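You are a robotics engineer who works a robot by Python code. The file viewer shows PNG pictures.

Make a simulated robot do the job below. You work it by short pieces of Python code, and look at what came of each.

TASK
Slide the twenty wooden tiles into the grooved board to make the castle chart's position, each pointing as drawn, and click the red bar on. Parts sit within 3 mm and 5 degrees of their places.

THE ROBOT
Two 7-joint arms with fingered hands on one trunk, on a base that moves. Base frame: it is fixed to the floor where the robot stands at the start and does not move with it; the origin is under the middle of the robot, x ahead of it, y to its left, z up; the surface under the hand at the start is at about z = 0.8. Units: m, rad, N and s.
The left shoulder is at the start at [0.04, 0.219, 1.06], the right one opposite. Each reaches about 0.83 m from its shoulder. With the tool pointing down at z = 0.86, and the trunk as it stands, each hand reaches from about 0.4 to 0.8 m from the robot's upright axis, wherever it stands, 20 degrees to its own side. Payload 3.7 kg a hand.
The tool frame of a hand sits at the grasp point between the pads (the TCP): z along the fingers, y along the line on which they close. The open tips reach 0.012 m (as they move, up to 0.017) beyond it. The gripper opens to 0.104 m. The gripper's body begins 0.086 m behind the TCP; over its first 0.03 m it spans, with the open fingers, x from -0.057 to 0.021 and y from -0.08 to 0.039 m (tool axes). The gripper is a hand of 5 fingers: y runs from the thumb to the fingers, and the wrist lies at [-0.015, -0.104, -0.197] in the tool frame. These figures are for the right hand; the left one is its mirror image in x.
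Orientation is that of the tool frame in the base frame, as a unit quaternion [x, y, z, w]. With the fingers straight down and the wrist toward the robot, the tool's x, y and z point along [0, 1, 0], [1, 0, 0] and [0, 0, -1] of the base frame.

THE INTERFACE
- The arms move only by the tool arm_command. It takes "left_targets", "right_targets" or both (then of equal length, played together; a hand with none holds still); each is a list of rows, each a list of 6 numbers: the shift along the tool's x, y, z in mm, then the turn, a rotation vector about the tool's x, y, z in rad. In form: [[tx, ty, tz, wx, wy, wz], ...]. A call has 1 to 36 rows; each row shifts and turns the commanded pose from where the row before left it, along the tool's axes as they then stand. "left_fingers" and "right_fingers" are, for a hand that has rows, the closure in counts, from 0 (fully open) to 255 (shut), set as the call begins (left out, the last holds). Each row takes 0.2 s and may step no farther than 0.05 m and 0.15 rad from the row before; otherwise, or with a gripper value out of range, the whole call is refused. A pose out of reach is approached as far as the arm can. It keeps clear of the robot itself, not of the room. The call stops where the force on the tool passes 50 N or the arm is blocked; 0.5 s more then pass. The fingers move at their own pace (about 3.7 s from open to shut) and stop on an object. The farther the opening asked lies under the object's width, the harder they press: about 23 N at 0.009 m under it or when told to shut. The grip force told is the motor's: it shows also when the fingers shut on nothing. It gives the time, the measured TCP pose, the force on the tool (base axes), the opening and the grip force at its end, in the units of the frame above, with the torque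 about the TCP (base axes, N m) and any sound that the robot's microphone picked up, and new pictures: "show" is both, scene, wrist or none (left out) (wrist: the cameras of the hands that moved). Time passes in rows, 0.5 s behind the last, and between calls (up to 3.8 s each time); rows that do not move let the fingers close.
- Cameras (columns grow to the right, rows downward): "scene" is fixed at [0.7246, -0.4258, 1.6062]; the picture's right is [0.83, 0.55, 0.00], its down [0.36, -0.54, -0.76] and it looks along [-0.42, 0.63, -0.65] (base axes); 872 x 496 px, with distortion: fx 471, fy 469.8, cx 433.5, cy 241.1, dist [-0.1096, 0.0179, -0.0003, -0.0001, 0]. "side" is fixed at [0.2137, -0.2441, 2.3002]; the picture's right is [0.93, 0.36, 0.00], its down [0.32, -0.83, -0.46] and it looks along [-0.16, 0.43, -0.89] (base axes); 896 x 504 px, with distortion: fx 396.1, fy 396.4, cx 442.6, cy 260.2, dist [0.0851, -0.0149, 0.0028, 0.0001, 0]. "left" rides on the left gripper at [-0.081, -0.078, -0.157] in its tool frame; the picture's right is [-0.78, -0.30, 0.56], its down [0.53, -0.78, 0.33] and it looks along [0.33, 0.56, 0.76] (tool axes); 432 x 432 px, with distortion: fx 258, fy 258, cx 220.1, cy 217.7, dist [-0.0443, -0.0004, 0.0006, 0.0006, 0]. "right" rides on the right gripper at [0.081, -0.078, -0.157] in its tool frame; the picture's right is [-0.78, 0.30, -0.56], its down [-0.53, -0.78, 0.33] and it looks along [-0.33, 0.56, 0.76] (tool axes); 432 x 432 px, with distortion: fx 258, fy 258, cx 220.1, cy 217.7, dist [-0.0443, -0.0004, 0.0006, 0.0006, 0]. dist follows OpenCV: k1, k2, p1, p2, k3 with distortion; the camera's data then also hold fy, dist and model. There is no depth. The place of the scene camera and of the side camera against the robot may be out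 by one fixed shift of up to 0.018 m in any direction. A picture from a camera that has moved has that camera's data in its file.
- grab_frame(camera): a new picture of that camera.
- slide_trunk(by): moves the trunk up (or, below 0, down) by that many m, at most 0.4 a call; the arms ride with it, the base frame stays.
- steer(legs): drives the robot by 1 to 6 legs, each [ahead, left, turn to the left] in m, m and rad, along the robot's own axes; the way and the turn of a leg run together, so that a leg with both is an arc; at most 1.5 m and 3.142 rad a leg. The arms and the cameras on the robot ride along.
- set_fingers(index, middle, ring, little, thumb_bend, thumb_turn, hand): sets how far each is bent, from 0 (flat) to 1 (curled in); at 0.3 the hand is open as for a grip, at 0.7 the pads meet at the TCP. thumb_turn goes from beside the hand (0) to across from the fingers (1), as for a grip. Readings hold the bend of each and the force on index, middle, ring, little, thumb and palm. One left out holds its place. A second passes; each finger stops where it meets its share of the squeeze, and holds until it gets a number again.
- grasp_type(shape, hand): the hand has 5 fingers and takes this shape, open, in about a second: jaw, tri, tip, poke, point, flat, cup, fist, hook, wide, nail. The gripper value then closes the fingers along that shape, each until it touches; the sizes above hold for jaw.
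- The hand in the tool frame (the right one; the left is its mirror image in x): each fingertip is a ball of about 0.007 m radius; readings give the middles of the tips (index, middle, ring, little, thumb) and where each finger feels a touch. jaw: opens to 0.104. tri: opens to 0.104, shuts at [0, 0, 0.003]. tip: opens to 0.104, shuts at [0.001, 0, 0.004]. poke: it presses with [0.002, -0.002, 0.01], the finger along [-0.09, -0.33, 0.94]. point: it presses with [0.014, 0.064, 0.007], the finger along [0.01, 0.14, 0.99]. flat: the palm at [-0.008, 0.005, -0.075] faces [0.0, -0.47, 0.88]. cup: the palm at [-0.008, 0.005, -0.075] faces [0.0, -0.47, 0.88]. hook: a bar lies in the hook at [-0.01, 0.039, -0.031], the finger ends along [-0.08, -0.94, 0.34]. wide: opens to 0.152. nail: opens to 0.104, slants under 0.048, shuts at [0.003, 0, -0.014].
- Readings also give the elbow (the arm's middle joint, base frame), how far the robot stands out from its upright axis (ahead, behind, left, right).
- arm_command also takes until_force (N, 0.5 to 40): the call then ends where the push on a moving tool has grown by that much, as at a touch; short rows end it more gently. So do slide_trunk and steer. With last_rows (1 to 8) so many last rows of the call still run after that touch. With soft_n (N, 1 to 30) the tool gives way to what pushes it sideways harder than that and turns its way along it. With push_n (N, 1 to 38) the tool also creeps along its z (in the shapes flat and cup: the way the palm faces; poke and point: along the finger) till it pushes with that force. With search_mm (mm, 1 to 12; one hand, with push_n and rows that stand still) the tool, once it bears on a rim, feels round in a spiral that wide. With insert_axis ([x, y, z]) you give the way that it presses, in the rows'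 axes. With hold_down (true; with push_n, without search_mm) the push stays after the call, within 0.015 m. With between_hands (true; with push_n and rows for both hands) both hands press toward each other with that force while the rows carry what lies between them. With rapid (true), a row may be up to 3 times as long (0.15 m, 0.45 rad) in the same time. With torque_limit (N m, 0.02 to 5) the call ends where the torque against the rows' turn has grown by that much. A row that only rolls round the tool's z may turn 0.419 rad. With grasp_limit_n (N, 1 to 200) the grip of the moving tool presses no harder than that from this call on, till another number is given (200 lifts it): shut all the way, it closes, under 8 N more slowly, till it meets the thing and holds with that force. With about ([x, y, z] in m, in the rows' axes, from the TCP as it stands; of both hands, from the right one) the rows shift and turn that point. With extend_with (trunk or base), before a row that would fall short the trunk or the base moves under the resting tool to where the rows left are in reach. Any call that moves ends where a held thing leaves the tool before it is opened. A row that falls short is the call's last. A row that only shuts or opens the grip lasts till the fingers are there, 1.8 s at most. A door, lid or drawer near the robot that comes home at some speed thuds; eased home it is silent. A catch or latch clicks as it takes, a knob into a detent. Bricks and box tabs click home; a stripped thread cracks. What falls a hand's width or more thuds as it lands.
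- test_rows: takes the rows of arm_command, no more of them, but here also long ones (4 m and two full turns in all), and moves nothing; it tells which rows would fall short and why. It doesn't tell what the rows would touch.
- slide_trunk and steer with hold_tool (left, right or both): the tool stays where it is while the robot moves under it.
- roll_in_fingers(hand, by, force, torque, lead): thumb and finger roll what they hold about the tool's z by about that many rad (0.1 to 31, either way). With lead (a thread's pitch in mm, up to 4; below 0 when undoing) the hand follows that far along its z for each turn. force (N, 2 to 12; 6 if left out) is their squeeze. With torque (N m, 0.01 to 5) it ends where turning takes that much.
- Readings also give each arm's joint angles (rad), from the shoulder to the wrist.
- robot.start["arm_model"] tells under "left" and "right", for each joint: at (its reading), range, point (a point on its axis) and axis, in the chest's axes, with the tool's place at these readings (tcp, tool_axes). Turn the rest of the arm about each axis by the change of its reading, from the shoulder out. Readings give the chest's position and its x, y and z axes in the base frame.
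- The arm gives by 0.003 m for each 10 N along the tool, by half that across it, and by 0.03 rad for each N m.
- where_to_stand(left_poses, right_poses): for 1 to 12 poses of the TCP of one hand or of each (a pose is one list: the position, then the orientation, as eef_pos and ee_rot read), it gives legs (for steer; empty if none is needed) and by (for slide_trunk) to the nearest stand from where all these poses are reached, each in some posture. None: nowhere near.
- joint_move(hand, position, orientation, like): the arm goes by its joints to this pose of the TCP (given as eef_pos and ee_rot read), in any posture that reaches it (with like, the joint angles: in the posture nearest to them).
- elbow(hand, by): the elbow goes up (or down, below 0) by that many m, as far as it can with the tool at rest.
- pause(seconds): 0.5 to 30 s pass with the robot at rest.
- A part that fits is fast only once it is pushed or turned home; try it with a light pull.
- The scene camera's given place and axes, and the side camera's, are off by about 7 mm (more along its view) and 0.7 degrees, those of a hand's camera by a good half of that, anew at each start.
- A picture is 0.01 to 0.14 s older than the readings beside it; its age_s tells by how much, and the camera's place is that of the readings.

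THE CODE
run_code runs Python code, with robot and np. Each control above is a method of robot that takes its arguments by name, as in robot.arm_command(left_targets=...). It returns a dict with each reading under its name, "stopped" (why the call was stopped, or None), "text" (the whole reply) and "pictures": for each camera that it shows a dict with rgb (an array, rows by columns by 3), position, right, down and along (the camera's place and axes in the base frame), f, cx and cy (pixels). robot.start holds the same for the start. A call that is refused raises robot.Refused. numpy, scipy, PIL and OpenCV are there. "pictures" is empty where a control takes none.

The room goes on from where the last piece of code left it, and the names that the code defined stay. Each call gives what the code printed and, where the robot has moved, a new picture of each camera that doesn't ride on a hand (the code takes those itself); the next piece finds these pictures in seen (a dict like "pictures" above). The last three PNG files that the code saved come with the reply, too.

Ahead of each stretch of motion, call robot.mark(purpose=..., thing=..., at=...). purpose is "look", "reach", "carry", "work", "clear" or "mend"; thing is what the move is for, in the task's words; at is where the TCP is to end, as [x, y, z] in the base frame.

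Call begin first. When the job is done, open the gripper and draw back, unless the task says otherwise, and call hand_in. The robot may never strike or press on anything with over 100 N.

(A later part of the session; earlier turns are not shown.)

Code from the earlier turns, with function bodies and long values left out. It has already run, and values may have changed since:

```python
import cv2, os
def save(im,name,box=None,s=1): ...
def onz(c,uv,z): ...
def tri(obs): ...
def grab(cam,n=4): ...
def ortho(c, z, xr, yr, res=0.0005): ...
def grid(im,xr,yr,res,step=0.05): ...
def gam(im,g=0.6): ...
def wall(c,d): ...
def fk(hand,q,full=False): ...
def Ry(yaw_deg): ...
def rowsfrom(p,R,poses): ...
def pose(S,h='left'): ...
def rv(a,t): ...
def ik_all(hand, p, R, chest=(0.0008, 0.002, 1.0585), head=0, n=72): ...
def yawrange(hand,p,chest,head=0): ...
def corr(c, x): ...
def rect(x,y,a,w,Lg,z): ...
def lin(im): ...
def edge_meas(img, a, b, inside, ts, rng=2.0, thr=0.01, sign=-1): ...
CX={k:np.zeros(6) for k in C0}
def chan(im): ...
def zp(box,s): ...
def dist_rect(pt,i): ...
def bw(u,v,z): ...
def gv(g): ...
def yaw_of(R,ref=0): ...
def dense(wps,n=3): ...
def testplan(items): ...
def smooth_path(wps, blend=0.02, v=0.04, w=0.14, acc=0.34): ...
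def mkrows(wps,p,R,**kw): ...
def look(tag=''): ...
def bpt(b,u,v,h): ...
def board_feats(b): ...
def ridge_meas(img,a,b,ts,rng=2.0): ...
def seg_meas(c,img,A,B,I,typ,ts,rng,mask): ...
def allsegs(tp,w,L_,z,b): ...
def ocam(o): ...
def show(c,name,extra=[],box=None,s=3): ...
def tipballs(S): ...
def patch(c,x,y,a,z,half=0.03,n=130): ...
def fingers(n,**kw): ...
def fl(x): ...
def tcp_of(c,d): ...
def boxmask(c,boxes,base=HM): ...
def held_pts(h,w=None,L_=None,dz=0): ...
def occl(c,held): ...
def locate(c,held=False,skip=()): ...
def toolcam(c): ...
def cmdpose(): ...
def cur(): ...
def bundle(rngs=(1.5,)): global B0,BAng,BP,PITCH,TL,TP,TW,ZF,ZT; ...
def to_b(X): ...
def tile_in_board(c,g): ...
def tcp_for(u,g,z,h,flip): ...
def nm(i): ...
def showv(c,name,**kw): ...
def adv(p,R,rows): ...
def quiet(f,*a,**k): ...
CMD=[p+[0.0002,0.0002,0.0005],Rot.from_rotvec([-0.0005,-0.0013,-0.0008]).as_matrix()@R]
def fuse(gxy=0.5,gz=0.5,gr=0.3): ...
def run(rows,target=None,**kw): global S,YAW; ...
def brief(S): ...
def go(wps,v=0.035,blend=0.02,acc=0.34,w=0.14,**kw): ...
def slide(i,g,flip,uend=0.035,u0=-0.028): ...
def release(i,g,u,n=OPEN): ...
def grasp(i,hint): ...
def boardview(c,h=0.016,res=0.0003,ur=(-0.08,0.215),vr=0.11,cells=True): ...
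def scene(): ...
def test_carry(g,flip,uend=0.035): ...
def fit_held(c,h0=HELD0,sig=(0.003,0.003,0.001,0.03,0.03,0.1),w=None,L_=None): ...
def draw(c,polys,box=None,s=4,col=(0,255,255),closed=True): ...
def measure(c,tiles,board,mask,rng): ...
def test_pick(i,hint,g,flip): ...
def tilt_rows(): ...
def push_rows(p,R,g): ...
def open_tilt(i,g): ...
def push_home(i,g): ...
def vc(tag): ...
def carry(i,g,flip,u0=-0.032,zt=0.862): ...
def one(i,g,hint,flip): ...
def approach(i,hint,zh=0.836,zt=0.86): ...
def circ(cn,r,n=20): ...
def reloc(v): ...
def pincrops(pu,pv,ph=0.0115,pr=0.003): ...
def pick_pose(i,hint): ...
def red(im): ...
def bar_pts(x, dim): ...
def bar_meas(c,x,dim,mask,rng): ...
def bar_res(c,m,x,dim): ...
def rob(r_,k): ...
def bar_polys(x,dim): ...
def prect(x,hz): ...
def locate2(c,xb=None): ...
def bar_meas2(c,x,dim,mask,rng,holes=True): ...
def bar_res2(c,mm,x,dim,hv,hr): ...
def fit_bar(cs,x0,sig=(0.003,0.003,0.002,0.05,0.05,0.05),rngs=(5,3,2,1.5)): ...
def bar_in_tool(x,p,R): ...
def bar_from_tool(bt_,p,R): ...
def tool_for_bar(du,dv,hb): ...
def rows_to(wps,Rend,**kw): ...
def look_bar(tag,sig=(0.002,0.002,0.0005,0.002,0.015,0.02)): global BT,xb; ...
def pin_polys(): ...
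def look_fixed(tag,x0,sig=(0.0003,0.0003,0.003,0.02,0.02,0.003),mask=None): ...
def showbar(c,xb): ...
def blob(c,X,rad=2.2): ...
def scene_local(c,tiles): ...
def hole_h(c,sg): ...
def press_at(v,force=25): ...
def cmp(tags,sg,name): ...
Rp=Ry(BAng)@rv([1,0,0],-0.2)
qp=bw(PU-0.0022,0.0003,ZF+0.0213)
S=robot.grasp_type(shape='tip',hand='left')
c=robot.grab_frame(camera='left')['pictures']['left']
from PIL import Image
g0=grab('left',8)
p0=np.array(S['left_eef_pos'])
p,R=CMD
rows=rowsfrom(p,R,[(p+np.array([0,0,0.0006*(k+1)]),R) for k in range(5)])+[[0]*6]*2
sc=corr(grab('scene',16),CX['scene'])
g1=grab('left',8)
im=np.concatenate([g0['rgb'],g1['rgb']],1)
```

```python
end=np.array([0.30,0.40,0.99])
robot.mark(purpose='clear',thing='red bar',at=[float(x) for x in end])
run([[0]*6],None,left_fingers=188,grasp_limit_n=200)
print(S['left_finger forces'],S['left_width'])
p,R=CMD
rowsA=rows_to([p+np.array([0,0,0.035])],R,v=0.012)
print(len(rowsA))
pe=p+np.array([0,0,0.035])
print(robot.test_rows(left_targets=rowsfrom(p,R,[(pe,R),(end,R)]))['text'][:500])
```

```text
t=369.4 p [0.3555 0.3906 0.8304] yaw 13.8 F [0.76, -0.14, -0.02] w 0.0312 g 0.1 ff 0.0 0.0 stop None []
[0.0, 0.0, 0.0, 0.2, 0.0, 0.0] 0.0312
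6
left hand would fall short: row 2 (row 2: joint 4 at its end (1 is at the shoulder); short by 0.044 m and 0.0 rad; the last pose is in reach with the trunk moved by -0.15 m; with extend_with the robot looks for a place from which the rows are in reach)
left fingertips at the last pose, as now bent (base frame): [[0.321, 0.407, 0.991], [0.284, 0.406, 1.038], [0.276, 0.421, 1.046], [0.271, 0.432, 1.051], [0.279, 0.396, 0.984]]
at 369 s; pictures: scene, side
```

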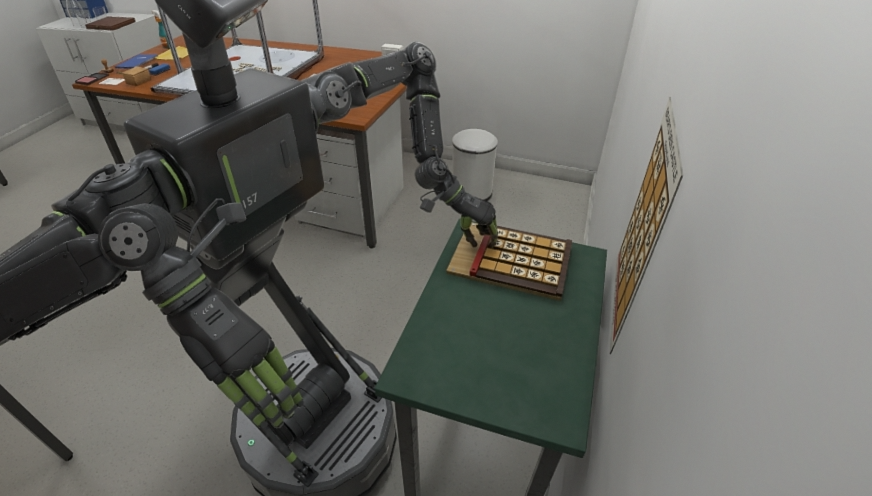

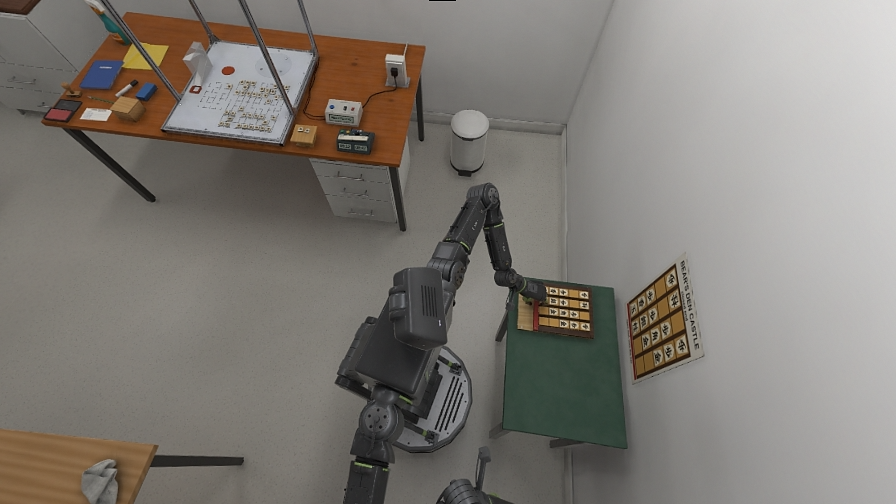

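```python
p,R=CMD
for end in ([0.34,0.44,0.99],[0.33,0.46,0.99],[0.35,0.42,1.0],[0.32,0.48,1.0],[0.36,0.40,1.0]):
  for nm,Re in (('R',R),('down',Ry(13.8))):
    t=robot.test_rows(left_targets=rowsfrom(p,R,[(pe,R),(np.array(end),Re)]))['text']
    print(end,nm,t[:140].replace('\n',' | '))
```

```text
[0.34, 0.44, 0.99] R every row is in reach | left fingertips at the last pose, as now bent (base frame): [[0.361, 0.447, 0.991], [0.324, 0.446, 1.038], [0.316, 0.4
[0.34, 0.44, 0.99] down every row is in reach | left fingertips at the last pose, as now bent (base frame): [[0.361, 0.447, 0.987], [0.334, 0.448, 1.04], [0.327, 0.46
[0.33, 0.46, 0.99] R every row is in reach | left fingertips at the last pose, as now bent (base frame): [[0.351, 0.467, 0.991], [0.314, 0.466, 1.038], [0.306, 0.4
[0.33, 0.46, 0.99] down every row is in reach | left fingertips at the last pose, as now bent (base frame): [[0.351, 0.467, 0.987], [0.324, 0.468, 1.039], [0.317, 0.4
[0.35, 0.42, 1.0] R every row is in reach | left fingertips at the last pose, as now bent (base frame): [[0.371, 0.427, 1.001], [0.334, 0.426, 1.048], [0.326, 0.4
[0.35, 0.42, 1.0] down every row is in reach | left fingertips at the last pose, as now bent (base frame): [[0.371, 0.427, 0.997], [0.344, 0.428, 1.05], [0.337, 0.44
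[0.32, 0.48, 1.0] R every row is in reach | left fingertips at the last pose, as now bent (base frame): [[0.341, 0.487, 1.001], [0.304, 0.486, 1.048], [0.296, 0.5
[0.32, 0.48, 1.0] down every row is in reach | left fingertips at the last pose, as now bent (base frame): [[0.341, 0.487, 0.996], [0.314, 0.488, 1.049], [0.307, 0.5
[0.36, 0.4, 1.0] R every row is in reach | left fingertips at the last pose, as now bent (base frame): [[0.381, 0.407, 1.001], [0.344, 0.406, 1.048], [0.336, 0.4
[0.36, 0.4, 1.0] down every row is in reach | left fingertips at the last pose, as now bent (base frame): [[0.381, 0.407, 0.997], [0.354, 0.408, 1.05], [0.347, 0.42
at 369 s; pictures: scene, side
```

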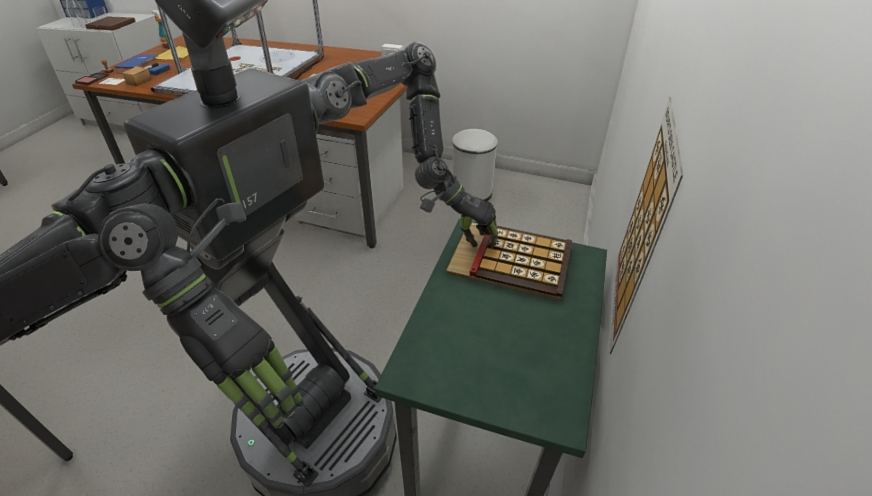

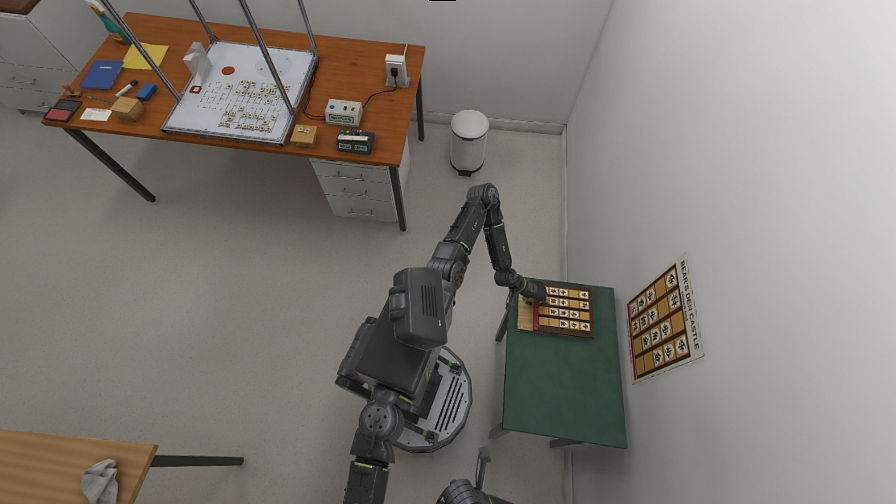

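```python
end=np.array([0.33,0.46,0.99])
robot.mark(purpose='clear',thing='red bar',at=[float(x) for x in end])
run(rows_to([pe],R,v=0.012),None)
run(rows_to([end],Ry(13.8),v=0.02),None,left_fingers=0)
sc=corr(grab('scene',16),CX['scene']); print(hole_h(sc,-1),hole_h(sc,1))
bv=boardview(scene())
g1=grab('left',8)
Image.fromarray(np.clip(g1['rgb'],0,255).astype(np.uint8)).resize((1080,1080),Image.LANCZOS).save('w.png')
```

```text
t=370.9 p [0.3563 0.3934 0.8669] yaw 13.8 F [-0.2, 0.4, -0.2] w 0.0307 g 0.1 ff 0.0 0.0 stop None []
t=373.4 p [0.3318 0.4617 0.9899] yaw 14.0 F [0.4, -0.4, 0.1] w 0.0972 g 0.1 ff 0.1 0.0 stop None []
[-9.2906 17.3599] [-9.8546 15.8137]
at 390 s; pictures: scene, side, w.png
```

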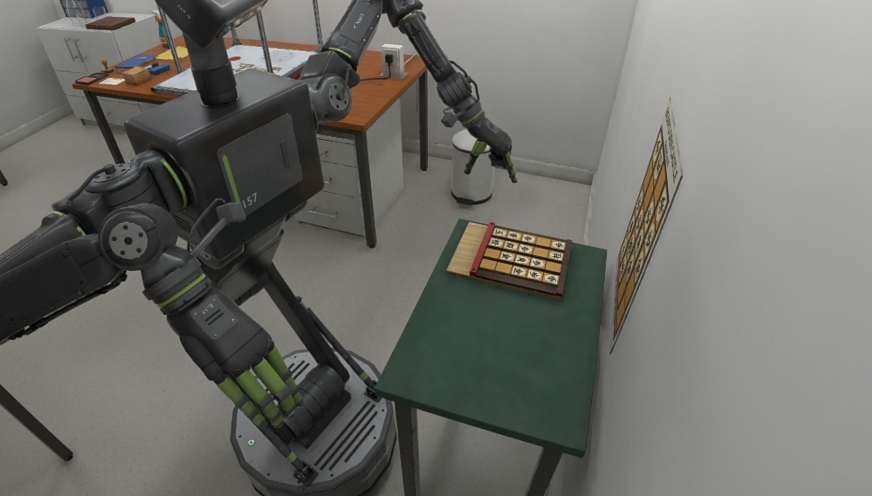

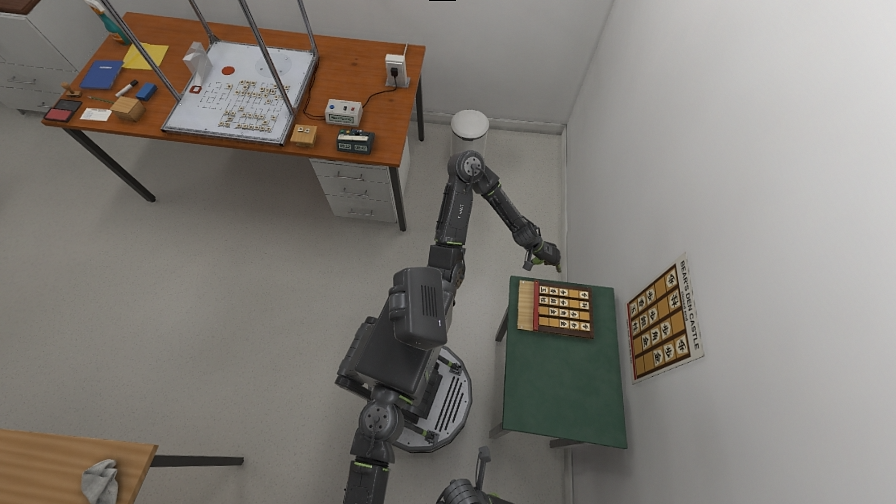

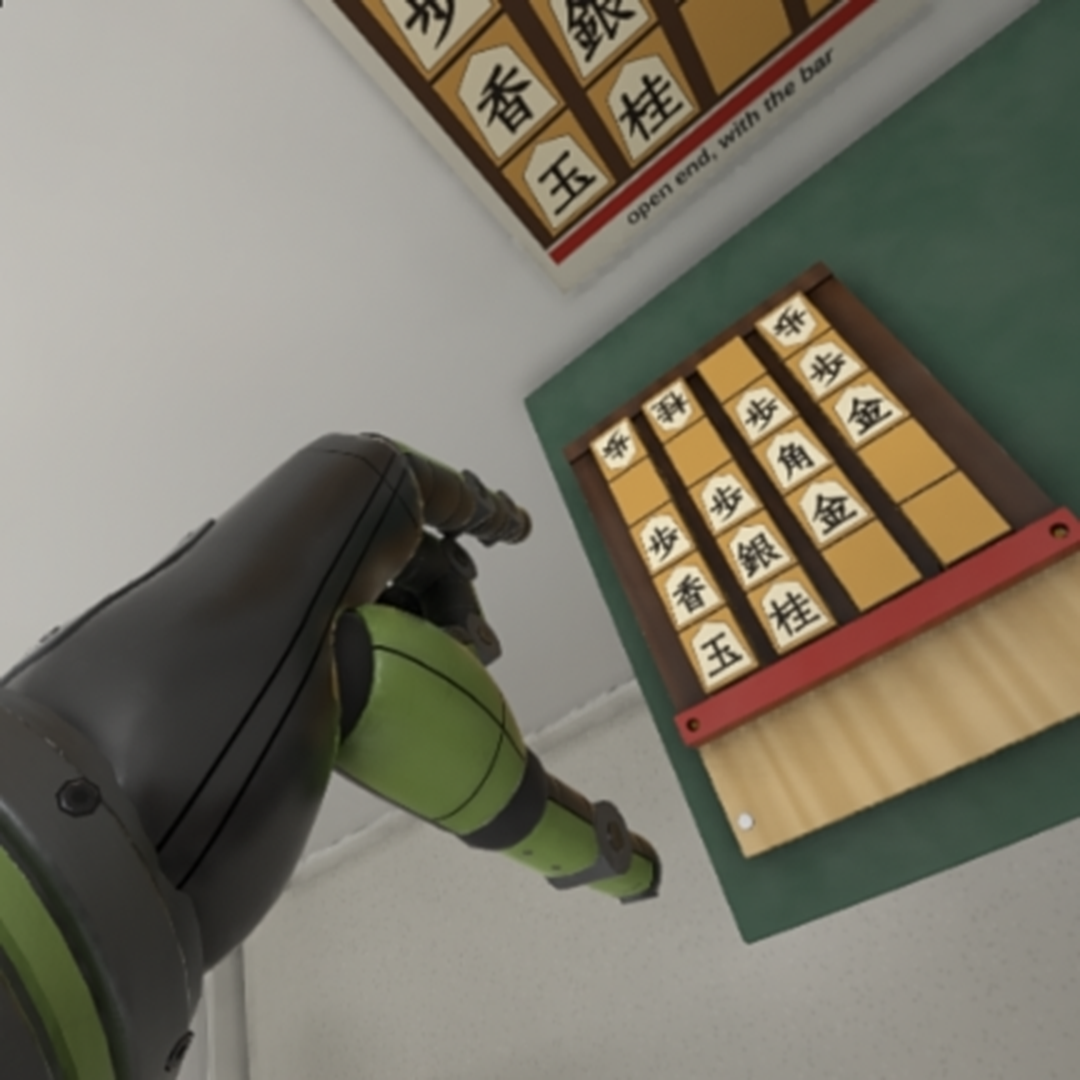

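```python
sd=grab('side',12)
im=np.clip(sd['rgb'],0,255).astype(np.uint8)
src=np.float32([[686,253],[705,355],[634,383],[625,302]]); dst=np.float32([[0,0],[700,0],[700,980],[0,980]])
ch=cv2.warpPerspective(im,cv2.getPerspectiveTransform(src,dst),(700,980),flags=cv2.INTER_CUBIC)
b=cv2.resize(bv,(int(bv.shape[1]*980/bv.shape[0]),980))
w=np.clip(g1['rgb'],0,255).astype(np.uint8)
src=np.float32([[588,443],[801,290],[1012,527],[707,695]])/2.5; dst=np.float32([[70,80],[630,80],[630,760],[70,760]])
wb=cv2.warpPerspective(w,cv2.getPerspectiveTransform(src,dst),(700,980),flags=cv2.INTER_CUBIC)
save(np.concatenate([ch,wb,b],1),'final.png')
```

```text
at 398 s; pictures: none, as the robot has not moved
```

```python
import os; print(os.path.abspath('final.png'), os.path.getsize('final.png'))
Image.open('final.png').resize((1400,643),Image.LANCZOS).save('final2.png')
```

```text
/workdir/runs/start0/final.png 1613593
at 398 s; pictures: final2.png
```

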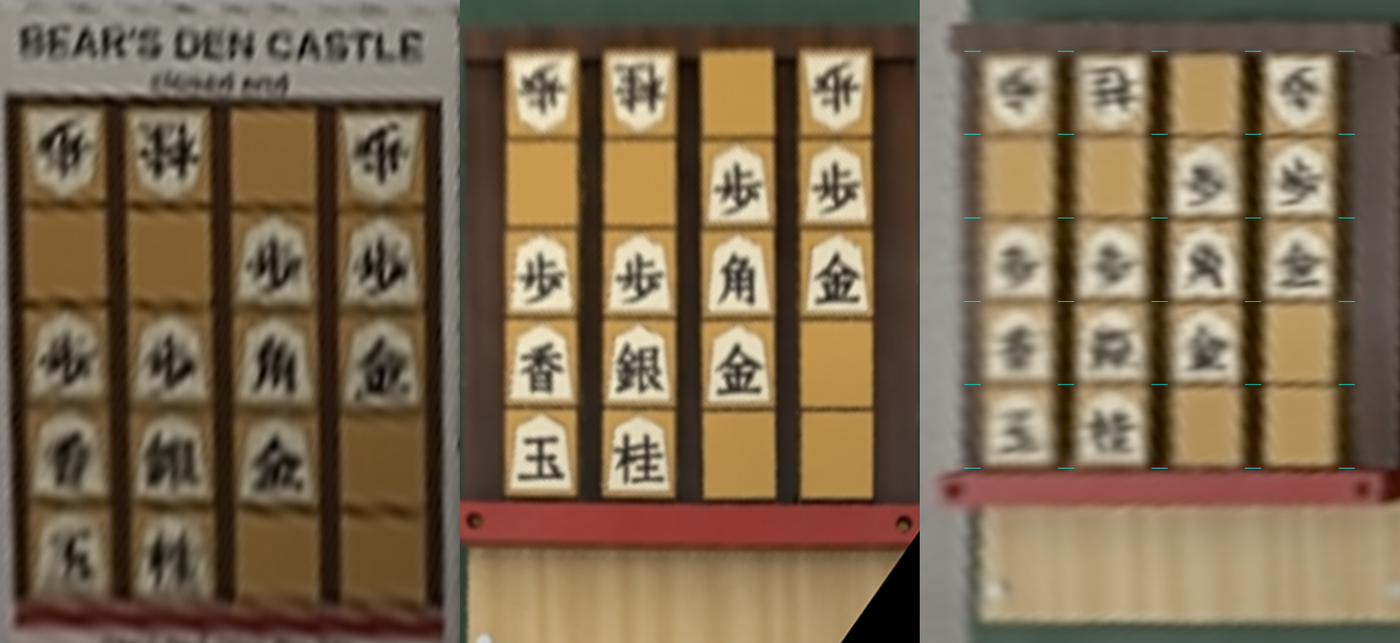

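Request:
hand_in()

```text
Handed in.
```

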